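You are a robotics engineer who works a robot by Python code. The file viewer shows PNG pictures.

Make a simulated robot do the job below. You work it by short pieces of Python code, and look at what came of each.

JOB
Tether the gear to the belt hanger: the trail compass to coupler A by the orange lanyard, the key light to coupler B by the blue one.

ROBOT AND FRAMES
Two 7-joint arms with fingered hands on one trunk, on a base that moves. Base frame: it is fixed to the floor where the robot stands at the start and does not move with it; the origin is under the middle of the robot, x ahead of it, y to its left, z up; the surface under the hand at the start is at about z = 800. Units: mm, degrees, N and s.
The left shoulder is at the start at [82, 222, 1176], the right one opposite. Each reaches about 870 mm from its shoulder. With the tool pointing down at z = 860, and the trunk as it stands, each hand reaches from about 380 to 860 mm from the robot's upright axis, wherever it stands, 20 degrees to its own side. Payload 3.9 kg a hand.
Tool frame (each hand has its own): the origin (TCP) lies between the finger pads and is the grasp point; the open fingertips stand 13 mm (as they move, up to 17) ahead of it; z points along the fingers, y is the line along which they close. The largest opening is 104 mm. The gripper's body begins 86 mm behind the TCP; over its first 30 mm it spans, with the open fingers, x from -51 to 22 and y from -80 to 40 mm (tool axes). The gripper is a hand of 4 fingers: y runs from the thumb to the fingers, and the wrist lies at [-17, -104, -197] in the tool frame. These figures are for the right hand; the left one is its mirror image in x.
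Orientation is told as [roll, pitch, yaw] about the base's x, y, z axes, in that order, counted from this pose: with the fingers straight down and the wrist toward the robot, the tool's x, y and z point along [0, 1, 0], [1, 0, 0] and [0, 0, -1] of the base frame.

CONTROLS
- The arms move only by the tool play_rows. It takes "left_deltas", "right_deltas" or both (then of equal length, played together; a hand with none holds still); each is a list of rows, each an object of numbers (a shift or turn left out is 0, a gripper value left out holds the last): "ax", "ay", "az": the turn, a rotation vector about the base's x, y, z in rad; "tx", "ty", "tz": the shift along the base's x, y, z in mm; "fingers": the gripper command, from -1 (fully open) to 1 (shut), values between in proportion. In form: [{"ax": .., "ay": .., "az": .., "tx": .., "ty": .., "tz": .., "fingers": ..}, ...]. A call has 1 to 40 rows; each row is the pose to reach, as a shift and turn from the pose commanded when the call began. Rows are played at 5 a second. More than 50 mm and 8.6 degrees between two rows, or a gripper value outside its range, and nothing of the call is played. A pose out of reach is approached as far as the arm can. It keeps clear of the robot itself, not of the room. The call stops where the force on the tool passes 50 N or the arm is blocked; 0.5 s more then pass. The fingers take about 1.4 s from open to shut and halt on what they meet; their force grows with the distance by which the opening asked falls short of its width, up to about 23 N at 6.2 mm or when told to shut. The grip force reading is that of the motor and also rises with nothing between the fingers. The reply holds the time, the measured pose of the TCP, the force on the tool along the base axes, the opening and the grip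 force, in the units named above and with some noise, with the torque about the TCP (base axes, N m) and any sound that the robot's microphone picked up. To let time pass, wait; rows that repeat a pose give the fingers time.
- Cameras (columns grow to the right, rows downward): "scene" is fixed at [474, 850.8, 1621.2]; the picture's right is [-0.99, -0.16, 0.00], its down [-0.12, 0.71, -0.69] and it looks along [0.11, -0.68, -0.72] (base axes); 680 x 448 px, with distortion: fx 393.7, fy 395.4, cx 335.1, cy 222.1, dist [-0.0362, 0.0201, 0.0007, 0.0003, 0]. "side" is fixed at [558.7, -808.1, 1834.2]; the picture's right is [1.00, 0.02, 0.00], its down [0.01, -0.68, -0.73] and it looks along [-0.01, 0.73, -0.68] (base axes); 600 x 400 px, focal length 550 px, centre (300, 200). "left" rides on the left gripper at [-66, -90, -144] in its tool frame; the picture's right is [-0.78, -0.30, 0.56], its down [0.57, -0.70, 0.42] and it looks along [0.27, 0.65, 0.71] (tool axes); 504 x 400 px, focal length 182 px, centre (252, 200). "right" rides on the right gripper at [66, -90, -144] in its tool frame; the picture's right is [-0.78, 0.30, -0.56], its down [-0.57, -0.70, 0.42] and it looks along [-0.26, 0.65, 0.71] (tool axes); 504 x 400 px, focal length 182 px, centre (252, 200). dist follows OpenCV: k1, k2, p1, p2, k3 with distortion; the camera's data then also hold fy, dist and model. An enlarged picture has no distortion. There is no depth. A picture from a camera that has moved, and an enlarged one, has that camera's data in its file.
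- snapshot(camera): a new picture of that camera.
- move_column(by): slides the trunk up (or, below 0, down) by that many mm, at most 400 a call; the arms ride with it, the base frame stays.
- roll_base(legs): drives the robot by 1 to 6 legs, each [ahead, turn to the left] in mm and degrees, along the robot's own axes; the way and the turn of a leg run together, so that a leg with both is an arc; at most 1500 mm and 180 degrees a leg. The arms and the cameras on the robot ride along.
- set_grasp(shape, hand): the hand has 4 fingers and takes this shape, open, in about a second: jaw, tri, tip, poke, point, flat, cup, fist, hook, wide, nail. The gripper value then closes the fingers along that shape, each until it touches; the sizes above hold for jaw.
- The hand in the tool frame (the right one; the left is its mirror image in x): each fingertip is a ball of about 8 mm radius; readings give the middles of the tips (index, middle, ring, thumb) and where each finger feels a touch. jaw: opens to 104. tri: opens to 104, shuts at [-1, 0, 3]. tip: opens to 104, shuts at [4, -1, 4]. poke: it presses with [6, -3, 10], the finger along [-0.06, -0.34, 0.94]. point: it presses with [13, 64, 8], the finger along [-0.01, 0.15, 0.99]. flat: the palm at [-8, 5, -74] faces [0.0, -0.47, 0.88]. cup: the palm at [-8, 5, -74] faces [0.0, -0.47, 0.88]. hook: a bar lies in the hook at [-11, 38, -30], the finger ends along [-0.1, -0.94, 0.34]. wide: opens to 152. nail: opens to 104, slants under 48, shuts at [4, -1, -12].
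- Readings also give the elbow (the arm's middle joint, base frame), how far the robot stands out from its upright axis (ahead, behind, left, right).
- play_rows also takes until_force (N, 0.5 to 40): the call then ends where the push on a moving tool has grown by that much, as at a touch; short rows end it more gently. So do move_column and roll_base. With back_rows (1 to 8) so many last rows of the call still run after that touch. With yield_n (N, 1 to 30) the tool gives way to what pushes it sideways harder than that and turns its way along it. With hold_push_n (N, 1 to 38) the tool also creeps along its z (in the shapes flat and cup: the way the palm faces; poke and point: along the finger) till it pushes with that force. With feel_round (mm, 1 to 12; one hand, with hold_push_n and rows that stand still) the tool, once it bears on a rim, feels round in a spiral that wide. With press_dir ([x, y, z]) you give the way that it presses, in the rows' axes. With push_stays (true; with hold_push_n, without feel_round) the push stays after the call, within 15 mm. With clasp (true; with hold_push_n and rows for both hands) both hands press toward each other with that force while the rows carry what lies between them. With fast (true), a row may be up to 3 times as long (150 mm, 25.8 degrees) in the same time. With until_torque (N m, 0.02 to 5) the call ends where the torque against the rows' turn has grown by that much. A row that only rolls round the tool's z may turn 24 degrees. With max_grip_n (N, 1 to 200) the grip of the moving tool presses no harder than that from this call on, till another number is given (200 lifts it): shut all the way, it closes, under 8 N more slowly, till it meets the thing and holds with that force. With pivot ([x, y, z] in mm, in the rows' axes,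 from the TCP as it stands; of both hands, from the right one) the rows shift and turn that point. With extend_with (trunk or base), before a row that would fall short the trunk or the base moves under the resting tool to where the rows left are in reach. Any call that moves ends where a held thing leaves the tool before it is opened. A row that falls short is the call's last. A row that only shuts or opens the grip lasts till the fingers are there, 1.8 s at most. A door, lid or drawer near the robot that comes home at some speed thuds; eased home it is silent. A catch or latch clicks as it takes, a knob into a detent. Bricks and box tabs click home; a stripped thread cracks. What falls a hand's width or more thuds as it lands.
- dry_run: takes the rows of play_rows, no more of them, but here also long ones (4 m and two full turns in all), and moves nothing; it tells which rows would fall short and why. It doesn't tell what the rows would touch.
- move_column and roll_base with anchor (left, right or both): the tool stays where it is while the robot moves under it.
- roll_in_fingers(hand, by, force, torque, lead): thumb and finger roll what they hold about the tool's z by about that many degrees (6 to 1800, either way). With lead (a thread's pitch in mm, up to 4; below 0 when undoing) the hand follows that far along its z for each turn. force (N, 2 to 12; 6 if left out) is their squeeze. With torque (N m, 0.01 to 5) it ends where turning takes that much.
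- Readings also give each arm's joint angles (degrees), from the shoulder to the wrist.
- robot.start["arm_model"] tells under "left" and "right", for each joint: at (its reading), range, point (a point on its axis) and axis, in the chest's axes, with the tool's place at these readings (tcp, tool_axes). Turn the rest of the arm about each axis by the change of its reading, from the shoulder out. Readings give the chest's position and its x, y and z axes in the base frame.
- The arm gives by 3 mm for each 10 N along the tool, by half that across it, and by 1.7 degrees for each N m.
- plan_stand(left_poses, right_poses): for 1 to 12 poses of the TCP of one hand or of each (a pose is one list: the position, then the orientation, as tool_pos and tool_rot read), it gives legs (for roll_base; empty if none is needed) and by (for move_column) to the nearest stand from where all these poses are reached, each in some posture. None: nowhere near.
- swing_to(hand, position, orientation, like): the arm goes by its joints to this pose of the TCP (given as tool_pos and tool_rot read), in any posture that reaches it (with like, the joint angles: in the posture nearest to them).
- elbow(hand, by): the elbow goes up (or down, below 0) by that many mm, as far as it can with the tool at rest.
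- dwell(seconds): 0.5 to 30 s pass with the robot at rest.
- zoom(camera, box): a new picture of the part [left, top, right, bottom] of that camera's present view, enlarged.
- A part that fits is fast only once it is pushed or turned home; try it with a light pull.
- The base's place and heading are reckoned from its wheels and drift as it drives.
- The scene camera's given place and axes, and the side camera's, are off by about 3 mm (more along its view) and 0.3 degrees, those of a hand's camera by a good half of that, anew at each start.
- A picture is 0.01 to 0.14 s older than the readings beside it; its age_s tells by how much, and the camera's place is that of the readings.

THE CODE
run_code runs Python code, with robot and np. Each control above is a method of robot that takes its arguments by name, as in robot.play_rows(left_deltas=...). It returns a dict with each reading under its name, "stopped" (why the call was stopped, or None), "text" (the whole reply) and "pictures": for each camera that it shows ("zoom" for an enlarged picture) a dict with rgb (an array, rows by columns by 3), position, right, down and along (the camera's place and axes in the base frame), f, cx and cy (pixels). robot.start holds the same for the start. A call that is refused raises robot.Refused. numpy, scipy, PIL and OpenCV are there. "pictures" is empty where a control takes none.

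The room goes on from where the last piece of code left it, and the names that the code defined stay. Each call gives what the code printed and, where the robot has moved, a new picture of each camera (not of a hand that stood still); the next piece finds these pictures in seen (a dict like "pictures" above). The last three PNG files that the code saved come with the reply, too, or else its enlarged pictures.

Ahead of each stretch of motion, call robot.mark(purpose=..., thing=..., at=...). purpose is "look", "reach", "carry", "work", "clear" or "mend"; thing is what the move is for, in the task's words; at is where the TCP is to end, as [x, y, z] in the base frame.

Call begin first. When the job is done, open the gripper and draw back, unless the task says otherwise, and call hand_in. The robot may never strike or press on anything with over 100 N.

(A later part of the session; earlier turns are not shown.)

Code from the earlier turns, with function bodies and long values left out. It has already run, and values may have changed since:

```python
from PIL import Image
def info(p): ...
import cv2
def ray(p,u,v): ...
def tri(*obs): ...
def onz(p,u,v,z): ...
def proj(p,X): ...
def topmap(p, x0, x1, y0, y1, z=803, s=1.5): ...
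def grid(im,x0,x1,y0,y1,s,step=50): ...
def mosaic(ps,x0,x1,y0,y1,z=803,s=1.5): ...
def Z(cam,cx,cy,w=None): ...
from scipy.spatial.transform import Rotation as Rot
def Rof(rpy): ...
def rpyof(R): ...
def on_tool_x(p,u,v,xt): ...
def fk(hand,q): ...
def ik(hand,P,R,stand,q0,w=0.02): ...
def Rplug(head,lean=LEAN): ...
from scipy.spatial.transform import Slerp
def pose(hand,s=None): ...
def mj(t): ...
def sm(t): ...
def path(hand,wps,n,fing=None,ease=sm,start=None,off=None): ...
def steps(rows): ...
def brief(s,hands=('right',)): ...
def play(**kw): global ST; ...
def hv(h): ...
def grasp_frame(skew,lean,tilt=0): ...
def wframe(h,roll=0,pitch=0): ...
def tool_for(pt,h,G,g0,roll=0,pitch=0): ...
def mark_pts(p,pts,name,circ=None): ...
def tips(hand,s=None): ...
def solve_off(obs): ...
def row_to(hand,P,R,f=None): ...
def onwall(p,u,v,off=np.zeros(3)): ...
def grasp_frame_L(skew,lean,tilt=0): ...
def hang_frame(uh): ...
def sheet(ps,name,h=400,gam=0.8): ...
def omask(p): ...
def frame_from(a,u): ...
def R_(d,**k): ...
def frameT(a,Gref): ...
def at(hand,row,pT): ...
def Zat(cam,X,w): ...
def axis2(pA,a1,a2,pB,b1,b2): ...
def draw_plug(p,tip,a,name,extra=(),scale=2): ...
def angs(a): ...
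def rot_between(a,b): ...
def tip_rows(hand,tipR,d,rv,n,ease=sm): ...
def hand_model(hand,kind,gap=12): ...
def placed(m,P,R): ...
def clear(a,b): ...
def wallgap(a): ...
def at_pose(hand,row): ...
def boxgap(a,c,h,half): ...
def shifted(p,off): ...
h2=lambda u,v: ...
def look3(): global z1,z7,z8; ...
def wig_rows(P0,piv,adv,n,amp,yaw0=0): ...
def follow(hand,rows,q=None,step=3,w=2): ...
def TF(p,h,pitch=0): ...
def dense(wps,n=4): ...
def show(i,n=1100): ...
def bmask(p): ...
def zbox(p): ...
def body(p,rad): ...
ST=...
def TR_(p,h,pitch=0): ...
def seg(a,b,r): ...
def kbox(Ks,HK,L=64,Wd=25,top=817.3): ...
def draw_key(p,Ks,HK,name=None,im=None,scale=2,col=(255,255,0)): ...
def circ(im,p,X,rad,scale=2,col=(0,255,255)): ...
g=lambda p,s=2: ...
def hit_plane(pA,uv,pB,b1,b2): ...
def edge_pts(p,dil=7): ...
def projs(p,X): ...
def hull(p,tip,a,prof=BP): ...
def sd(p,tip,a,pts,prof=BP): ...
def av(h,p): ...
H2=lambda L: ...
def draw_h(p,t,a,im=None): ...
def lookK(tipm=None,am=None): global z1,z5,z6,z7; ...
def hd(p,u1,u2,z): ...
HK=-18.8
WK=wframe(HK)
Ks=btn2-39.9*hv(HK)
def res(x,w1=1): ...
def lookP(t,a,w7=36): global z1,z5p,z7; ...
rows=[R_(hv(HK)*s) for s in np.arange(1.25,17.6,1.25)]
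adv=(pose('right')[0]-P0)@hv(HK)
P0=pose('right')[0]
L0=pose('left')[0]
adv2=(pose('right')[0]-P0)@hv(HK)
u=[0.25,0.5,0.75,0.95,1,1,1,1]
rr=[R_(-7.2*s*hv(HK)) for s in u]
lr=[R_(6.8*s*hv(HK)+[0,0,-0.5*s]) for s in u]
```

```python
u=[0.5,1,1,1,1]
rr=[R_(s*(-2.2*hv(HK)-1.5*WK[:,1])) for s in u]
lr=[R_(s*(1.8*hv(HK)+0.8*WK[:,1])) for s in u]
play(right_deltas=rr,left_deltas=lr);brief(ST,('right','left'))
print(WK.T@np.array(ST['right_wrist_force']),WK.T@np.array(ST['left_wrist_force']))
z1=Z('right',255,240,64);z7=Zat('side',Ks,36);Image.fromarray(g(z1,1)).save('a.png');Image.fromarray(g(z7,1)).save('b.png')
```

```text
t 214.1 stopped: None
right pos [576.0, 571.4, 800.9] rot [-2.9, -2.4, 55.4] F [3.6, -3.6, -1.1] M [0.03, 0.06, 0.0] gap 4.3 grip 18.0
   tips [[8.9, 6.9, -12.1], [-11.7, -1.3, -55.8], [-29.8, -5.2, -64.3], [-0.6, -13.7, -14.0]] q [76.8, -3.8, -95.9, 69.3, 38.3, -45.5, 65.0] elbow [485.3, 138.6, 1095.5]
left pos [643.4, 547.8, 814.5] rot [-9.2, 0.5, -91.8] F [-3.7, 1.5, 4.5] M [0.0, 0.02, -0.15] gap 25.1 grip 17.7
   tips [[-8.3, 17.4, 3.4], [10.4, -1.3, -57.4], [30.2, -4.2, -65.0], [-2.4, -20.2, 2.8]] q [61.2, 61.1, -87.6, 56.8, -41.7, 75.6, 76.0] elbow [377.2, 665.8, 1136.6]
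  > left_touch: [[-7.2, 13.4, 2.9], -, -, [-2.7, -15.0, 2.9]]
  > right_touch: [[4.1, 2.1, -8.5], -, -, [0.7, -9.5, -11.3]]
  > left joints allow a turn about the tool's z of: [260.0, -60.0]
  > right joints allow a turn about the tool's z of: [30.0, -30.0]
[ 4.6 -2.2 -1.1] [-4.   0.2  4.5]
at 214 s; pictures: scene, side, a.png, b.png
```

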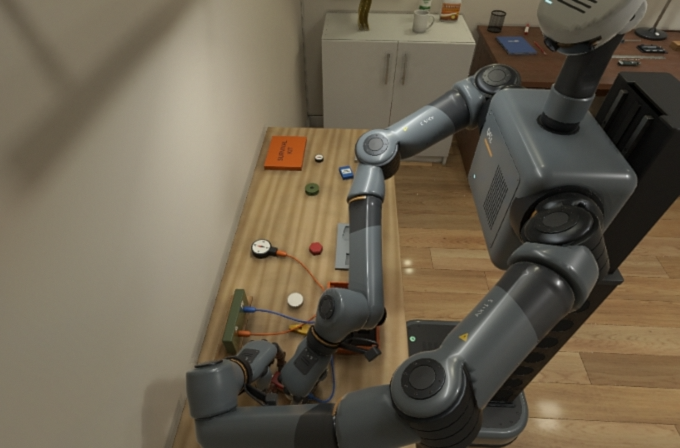

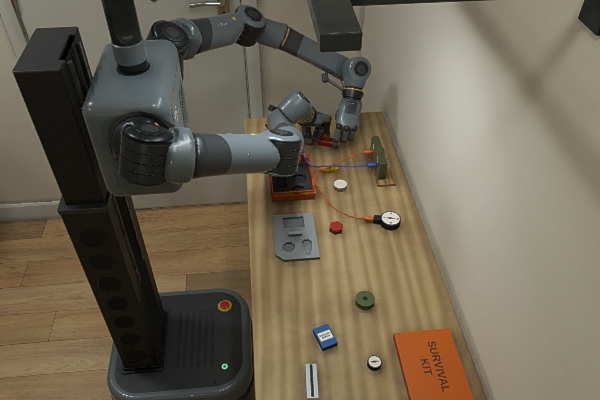

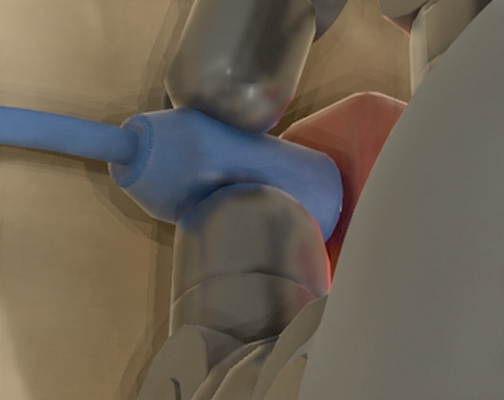

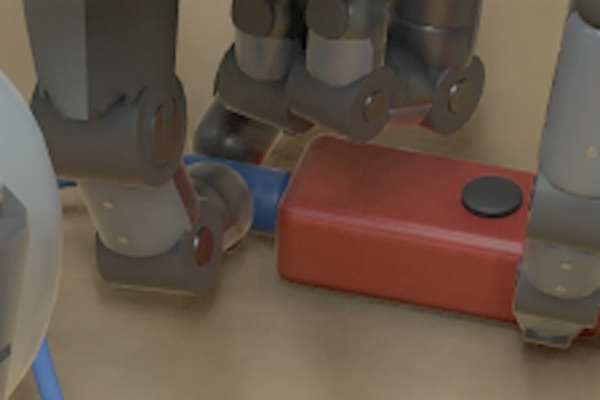

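```python
robot.mark(purpose='clear',thing='key light and blue lanyard',at=[500,330,990])
dr=2.2*hv(HK)-1.0*WK[:,1];dl=-2.0*hv(HK)+[0,0,1.5]
play(right_deltas=[R_(dr),R_(dr+[0,0,1],fingers=0.5)],left_deltas=[R_(dl),R_(dl+[0,0,0.5],fingers=0.15)]);brief(ST,('right','left'))
PR,RR=pose('right');PL,RL=pose('left')
Rr2=Rot.from_rotvec(np.radians(-18)*WK[:,1]).as_matrix()@RR
Rl2=Rot.from_rotvec(np.radians(-20)*WK[:,1]).as_matrix()@RL
wr=[(PR+[-4,1,35],RR),(PR+[-30,-50,120],Slerp([0,1],Rot.from_matrix([RR,Rr2]))(0.5).as_matrix()),([560,230,1000],Rr2)]
wl=[(PL+[0,0,40],RL),(PL+[-8,40,110],Slerp([0,1],Rot.from_matrix([RL,Rl2]))(0.3).as_matrix()),([590,700,990],Rl2)]
rr=path('right',wr,24);lr=path('left',wl,24)
for k in range(24):
    rr[k]['fingers']=float(np.interp(k,[0,9,20],[0.5,0.5,-0.6]));lr[k]['fingers']=float(np.interp(k,[0,9,20],[0.15,0.15,-0.6]))
print(steps(rr),steps(lr),robot.dry_run(right_deltas=rr,left_deltas=lr)['text'])
print([clear(placed(hand_model('right','nail',26),*at_pose('right',rr[k])),placed(hand_model('left','tip',45),*at_pose('left',lr[k])))[0] for k in range(0,24,2)])
print([wallgap(placed(hand_model('left','tip',45),*at_pose('left',lr[k]))) for k in range(0,24,4)])
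z1=Z('right',255,240,84);z7=Zat('side',Ks,44);Image.fromarray(g(z1,1)).save('a.png');Image.fromarray(g(z7,1)).save('b.png')
```

```text
t 215.0 stopped: None
right pos [576.7, 569.9, 803.0] rot [-2.8, -2.3, 55.6] F [0.1, -0.2, -0.7] M [0.0, -0.03, 0.01] gap 7.3 grip 0.1
   tips [[8.2, 9.1, -10.9], [-11.7, -1.3, -55.8], [-29.8, -5.2, -64.3], [-0.7, -16.3, -13.2]] q [76.9, -3.5, -95.8, 69.8, 38.3, -45.5, 64.8] elbow [488.6, 135.2, 1092.9]
left pos [645.6, 547.9, 815.4] rot [-9.0, 0.4, -91.6] F [0.1, 0.2, -0.2] M [-0.01, -0.02, -0.03] gap 28.9 grip 0.1
   tips [[-8.7, 19.7, 3.9], [10.4, -1.3, -57.4], [30.2, -4.2, -65.0], [-0.7, -22.6, 3.0]] q [61.1, 61.5, -87.5, 57.4, -41.7, 75.3, 76.1] elbow [374.9, 666.2, 1135.5]
  > right_touch: [-, -, -, [0.3, -7.8, -9.8]]
  > left joints allow a turn about the tool's z of: [220.0, -60.0]
  > right joints allow a turn about the tool's z of: [30.0, -30.0]
(np.float64(27.3), np.float64(2.3)) (np.float64(17.4), np.float64(1.7)) every row is in reach
left fingertips at the last pose, as now bent (base frame): [[579.0, 679.0, 987.0], [589.0, 708.0, 1048.0], [607.0, 710.0, 1058.0], [589.0, 724.0, 985.0]]
right fingertips at the last pose, as now bent (base frame): [[555.0, 244.0, 1009.0], [546.0, 227.0, 1057.0], [557.0, 215.0, 1069.0], [546.0, 216.0, 1011.0]]
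[np.float64(6.0), np.float64(6.6), np.float64(11.7), np.float64(26.5), np.float64(32.2), np.float64(47.3), np.float64(85.5), np.float64(144.8), np.float64(214.7), np.float64(280.7), np.float64(331.5), np.float64(359.2)]
[np.float64(64.4), np.float64(64.4), np.float64(74.3), np.float64(97.0), np.float64(130.3), np.float64(156.4)]
at 215 s; pictures: scene, right, left, side, a.png, b.png
```

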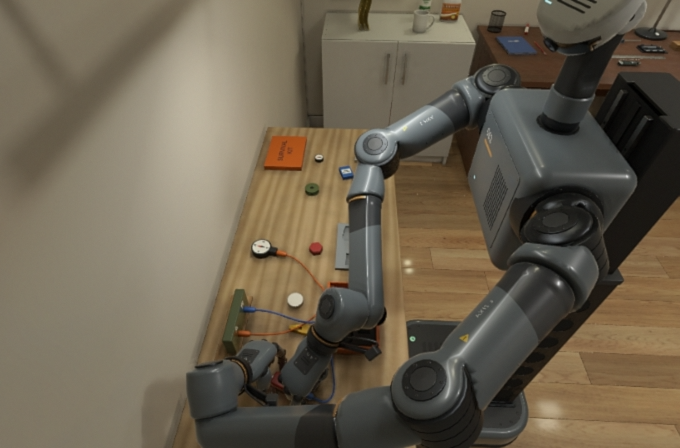

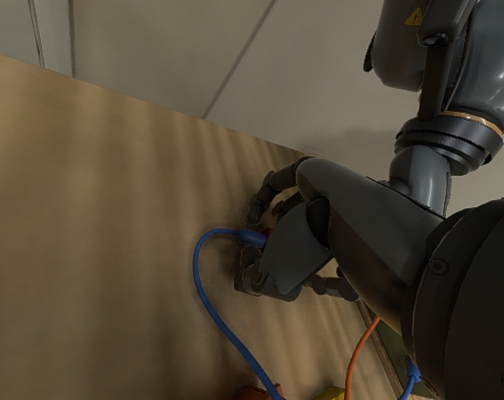

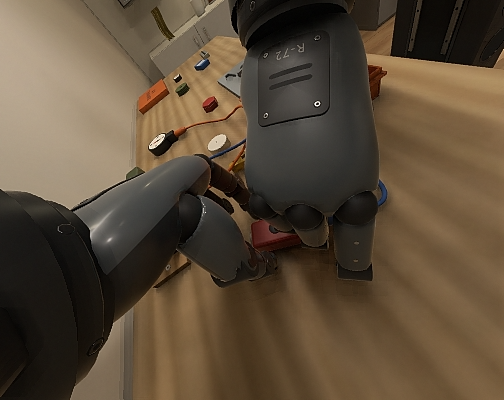

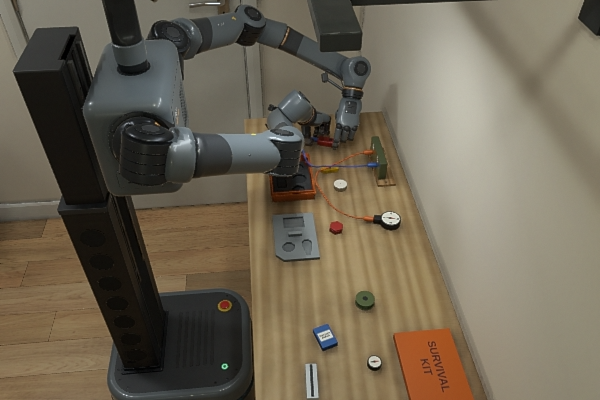

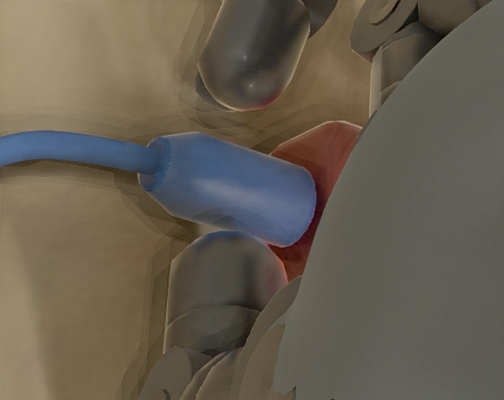

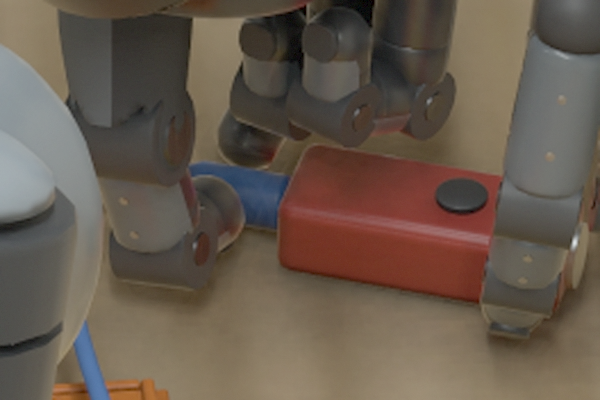

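```python
PR,RR=pose('right');PL,RL=pose('left')
wr=[(PR-3*WK[:,1]+[-3,0,22],RR),(PR+[-10,-8,55],RR),(PR+[-30,-60,125],Slerp([0,1],Rot.from_matrix([RR,Rr2]))(0.5).as_matrix()),([560,230,1000],Rr2)]
rr=path('right',wr,24);lr=path('left',wl,24)
for k in range(24):
    rr[k]['fingers']=float(np.interp(k,[0,3,9,20],[0.5,0.42,0.42,-0.8]));lr[k]['fingers']=float(np.interp(k,[0,9,20],[0.15,0.15,-0.8]))
play(right_deltas=rr,left_deltas=lr);brief(ST,('right','left'))
a1=Zat('scene',[660,490,815],170);a2=Zat('side',[660,400,815],150);a3=Zat('scene',[740,440,834],60)
Image.fromarray(a1['rgb']).save('a.png');Image.fromarray(a2['rgb']).save('b.png');Image.fromarray(a3['rgb']).save('c.png')
```

```text
t 220.7 stopped: None
right pos [559.7, 230.0, 999.9] rot [-20.2, -7.2, 57.3] F [-0.2, 0.1, -0.2] M [-0.02, 0.01, -0.01] gap 93.4 grip 0.2
   tips [[12.7, 54.3, 4.5], [-10.5, -3.1, -46.3], [-30.0, -6.8, -54.1], [0.0, -54.8, 3.2]] q [10.7, 5.8, -40.9, 143.9, -2.7, -101.5, -10.2] elbow [310.0, -1.1, 893.4]
left pos [589.4, 700.4, 989.6] rot [10.1, -5.1, -92.3] F [0.0, 1.0, -0.1] M [-0.01, -0.03, 0.01] gap 92.5 grip 0.0
   tips [[-12.1, 54.2, 4.6], [11.0, -3.0, -45.8], [30.0, -7.1, -54.6], [0.2, -55.0, 3.1]] q [59.9, 94.6, -79.7, 70.3, -29.2, 84.5, 56.1] elbow [249.3, 720.0, 1230.0]
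  > left joints allow a turn about the tool's z of: [240.0, -120.0]
  > right joints allow a turn about the tool's z of: [60.0, -240.0]
at 221 s; pictures: scene, right, left, side, a.png, b.png, c.png
```

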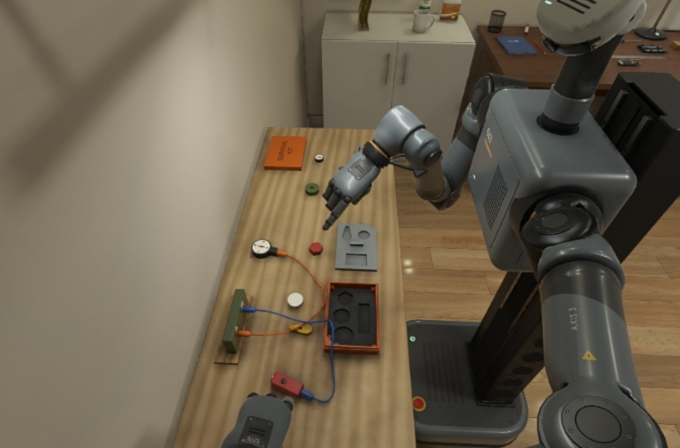

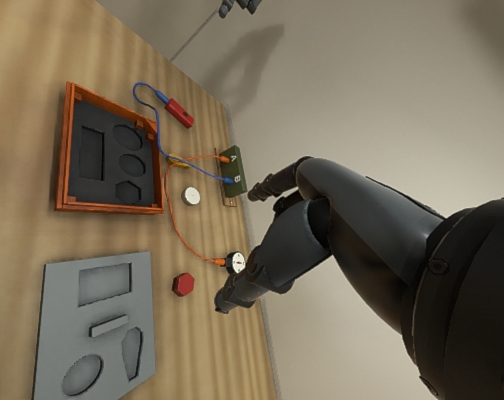

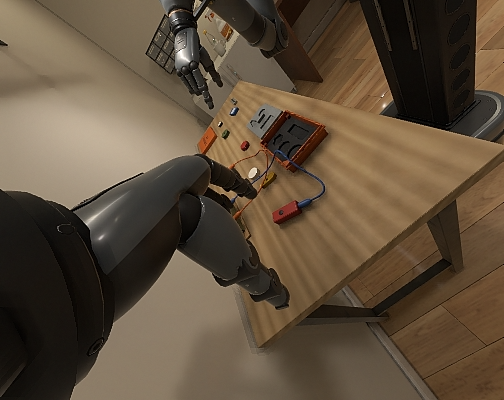

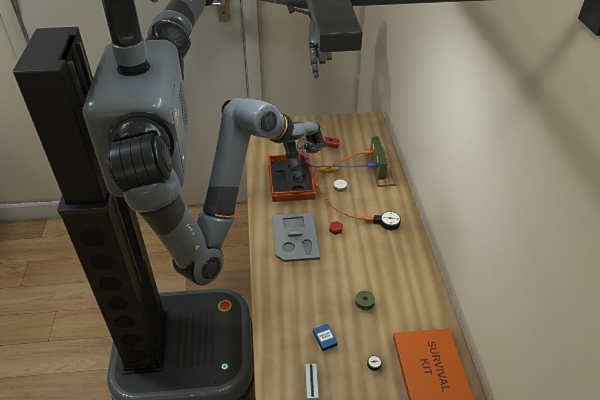

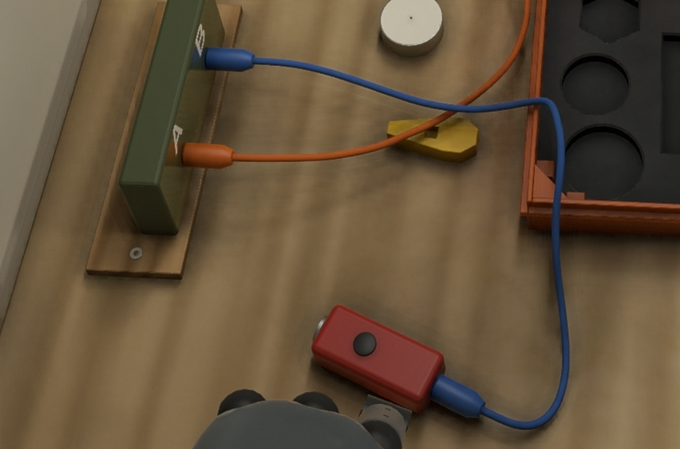

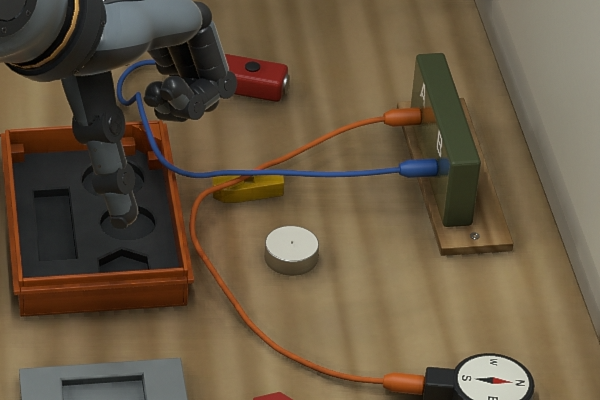

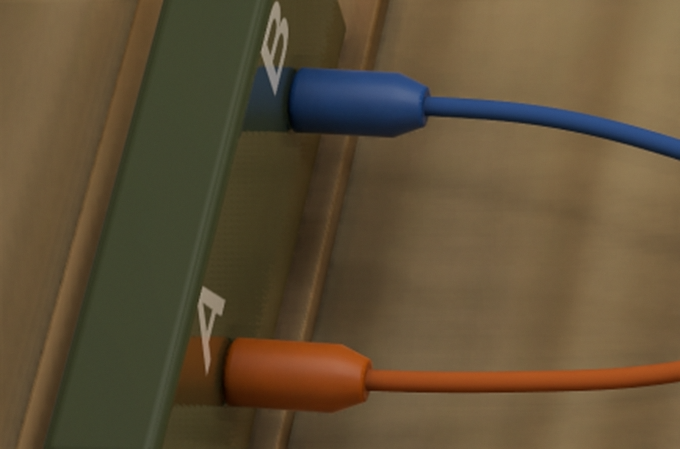

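```python
ST=robot.dwell(seconds=1.5);print(ST['text'].split('\n')[-2:])
a1=Zat('scene',[600,560,810],56);a2=Zat('scene',[750,215,812],56);sheet([a1,a2],'a.png')
S0=robot.start['pictures']['scene']['rgb'];S1=robot.snapshot(camera='scene')['pictures']['scene']['rgb']
cr=lambda im:cv2.resize(im[115:430,190:430],None,fx=2.6,fy=2.6,interpolation=cv2.INTER_CUBIC)
Image.fromarray(np.hstack([cr(S0),cr(S1)])).save('b.png')
a3=Zat('side',[640,550,810],40);Image.fromarray(a3['rgb']).save('c.png')
```

```text
['chest position: [136.2, 211.8, 1175.8]', 'chest axes: [[0.9936, 0.1126, -0.0001], [-0.1126, 0.9936, -0.0002], [0.0001, 0.0002, 1.0]]']
at 222 s; pictures: scene, side, a.png, b.png, c.png
```

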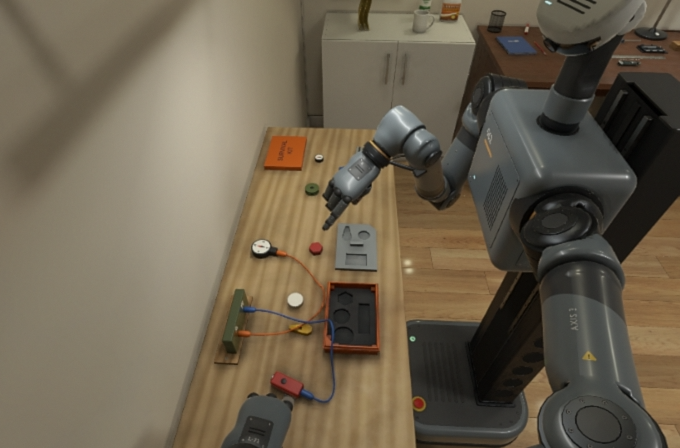

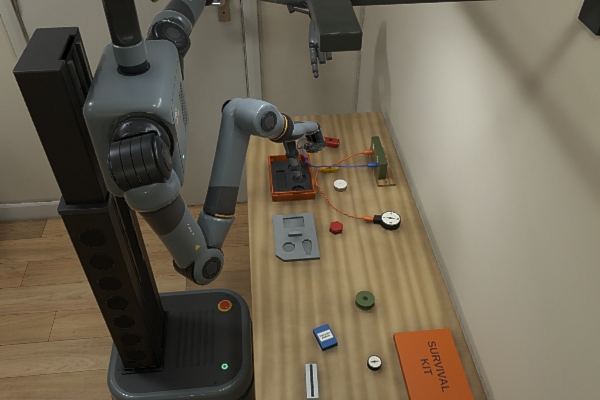

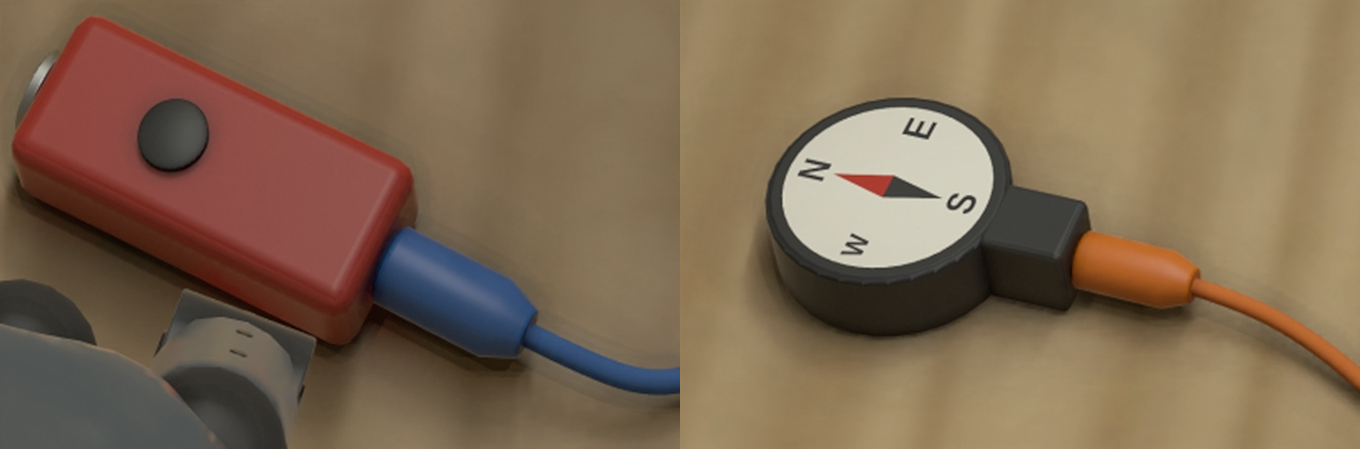

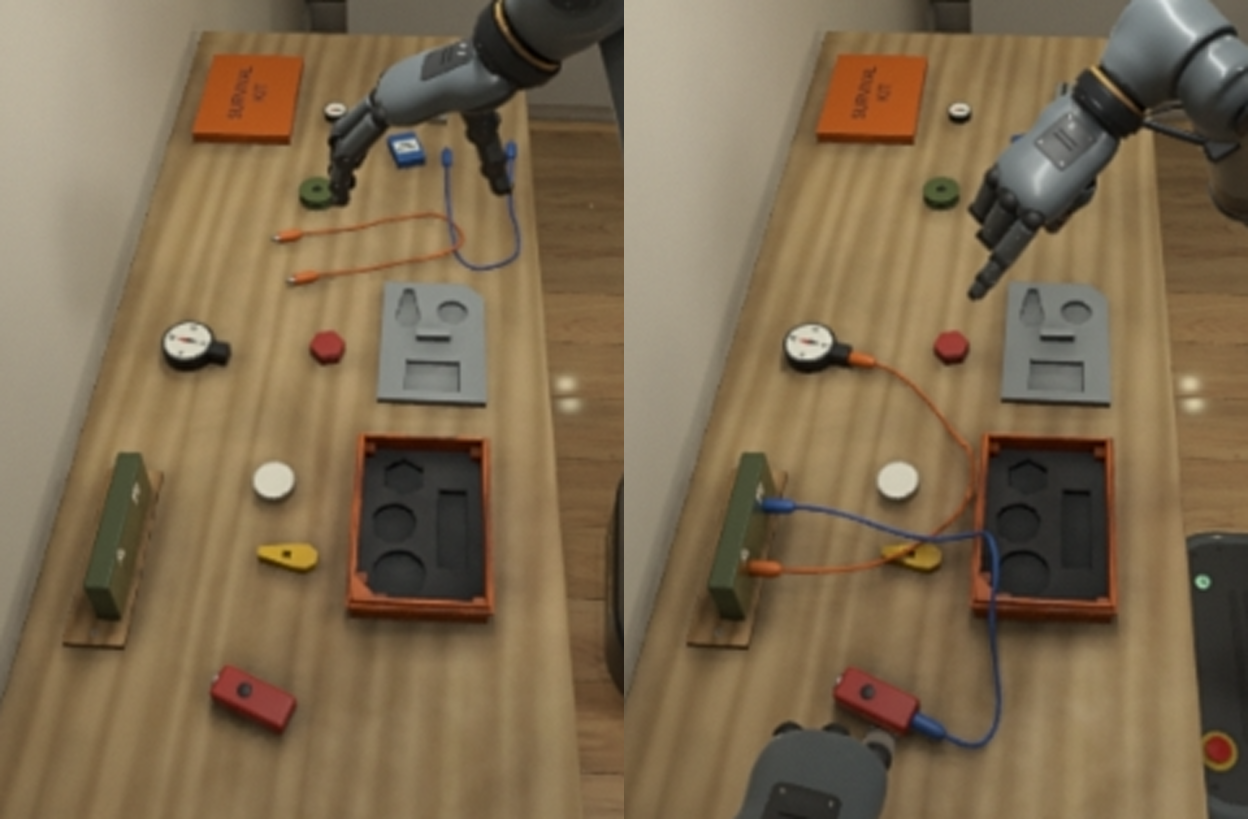

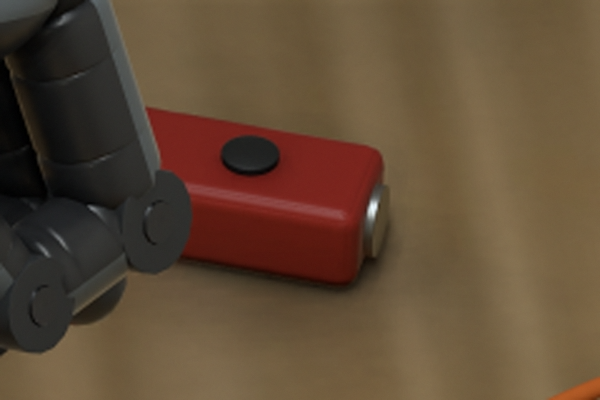

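Request:
hand_in()

```text
Handed in.
```

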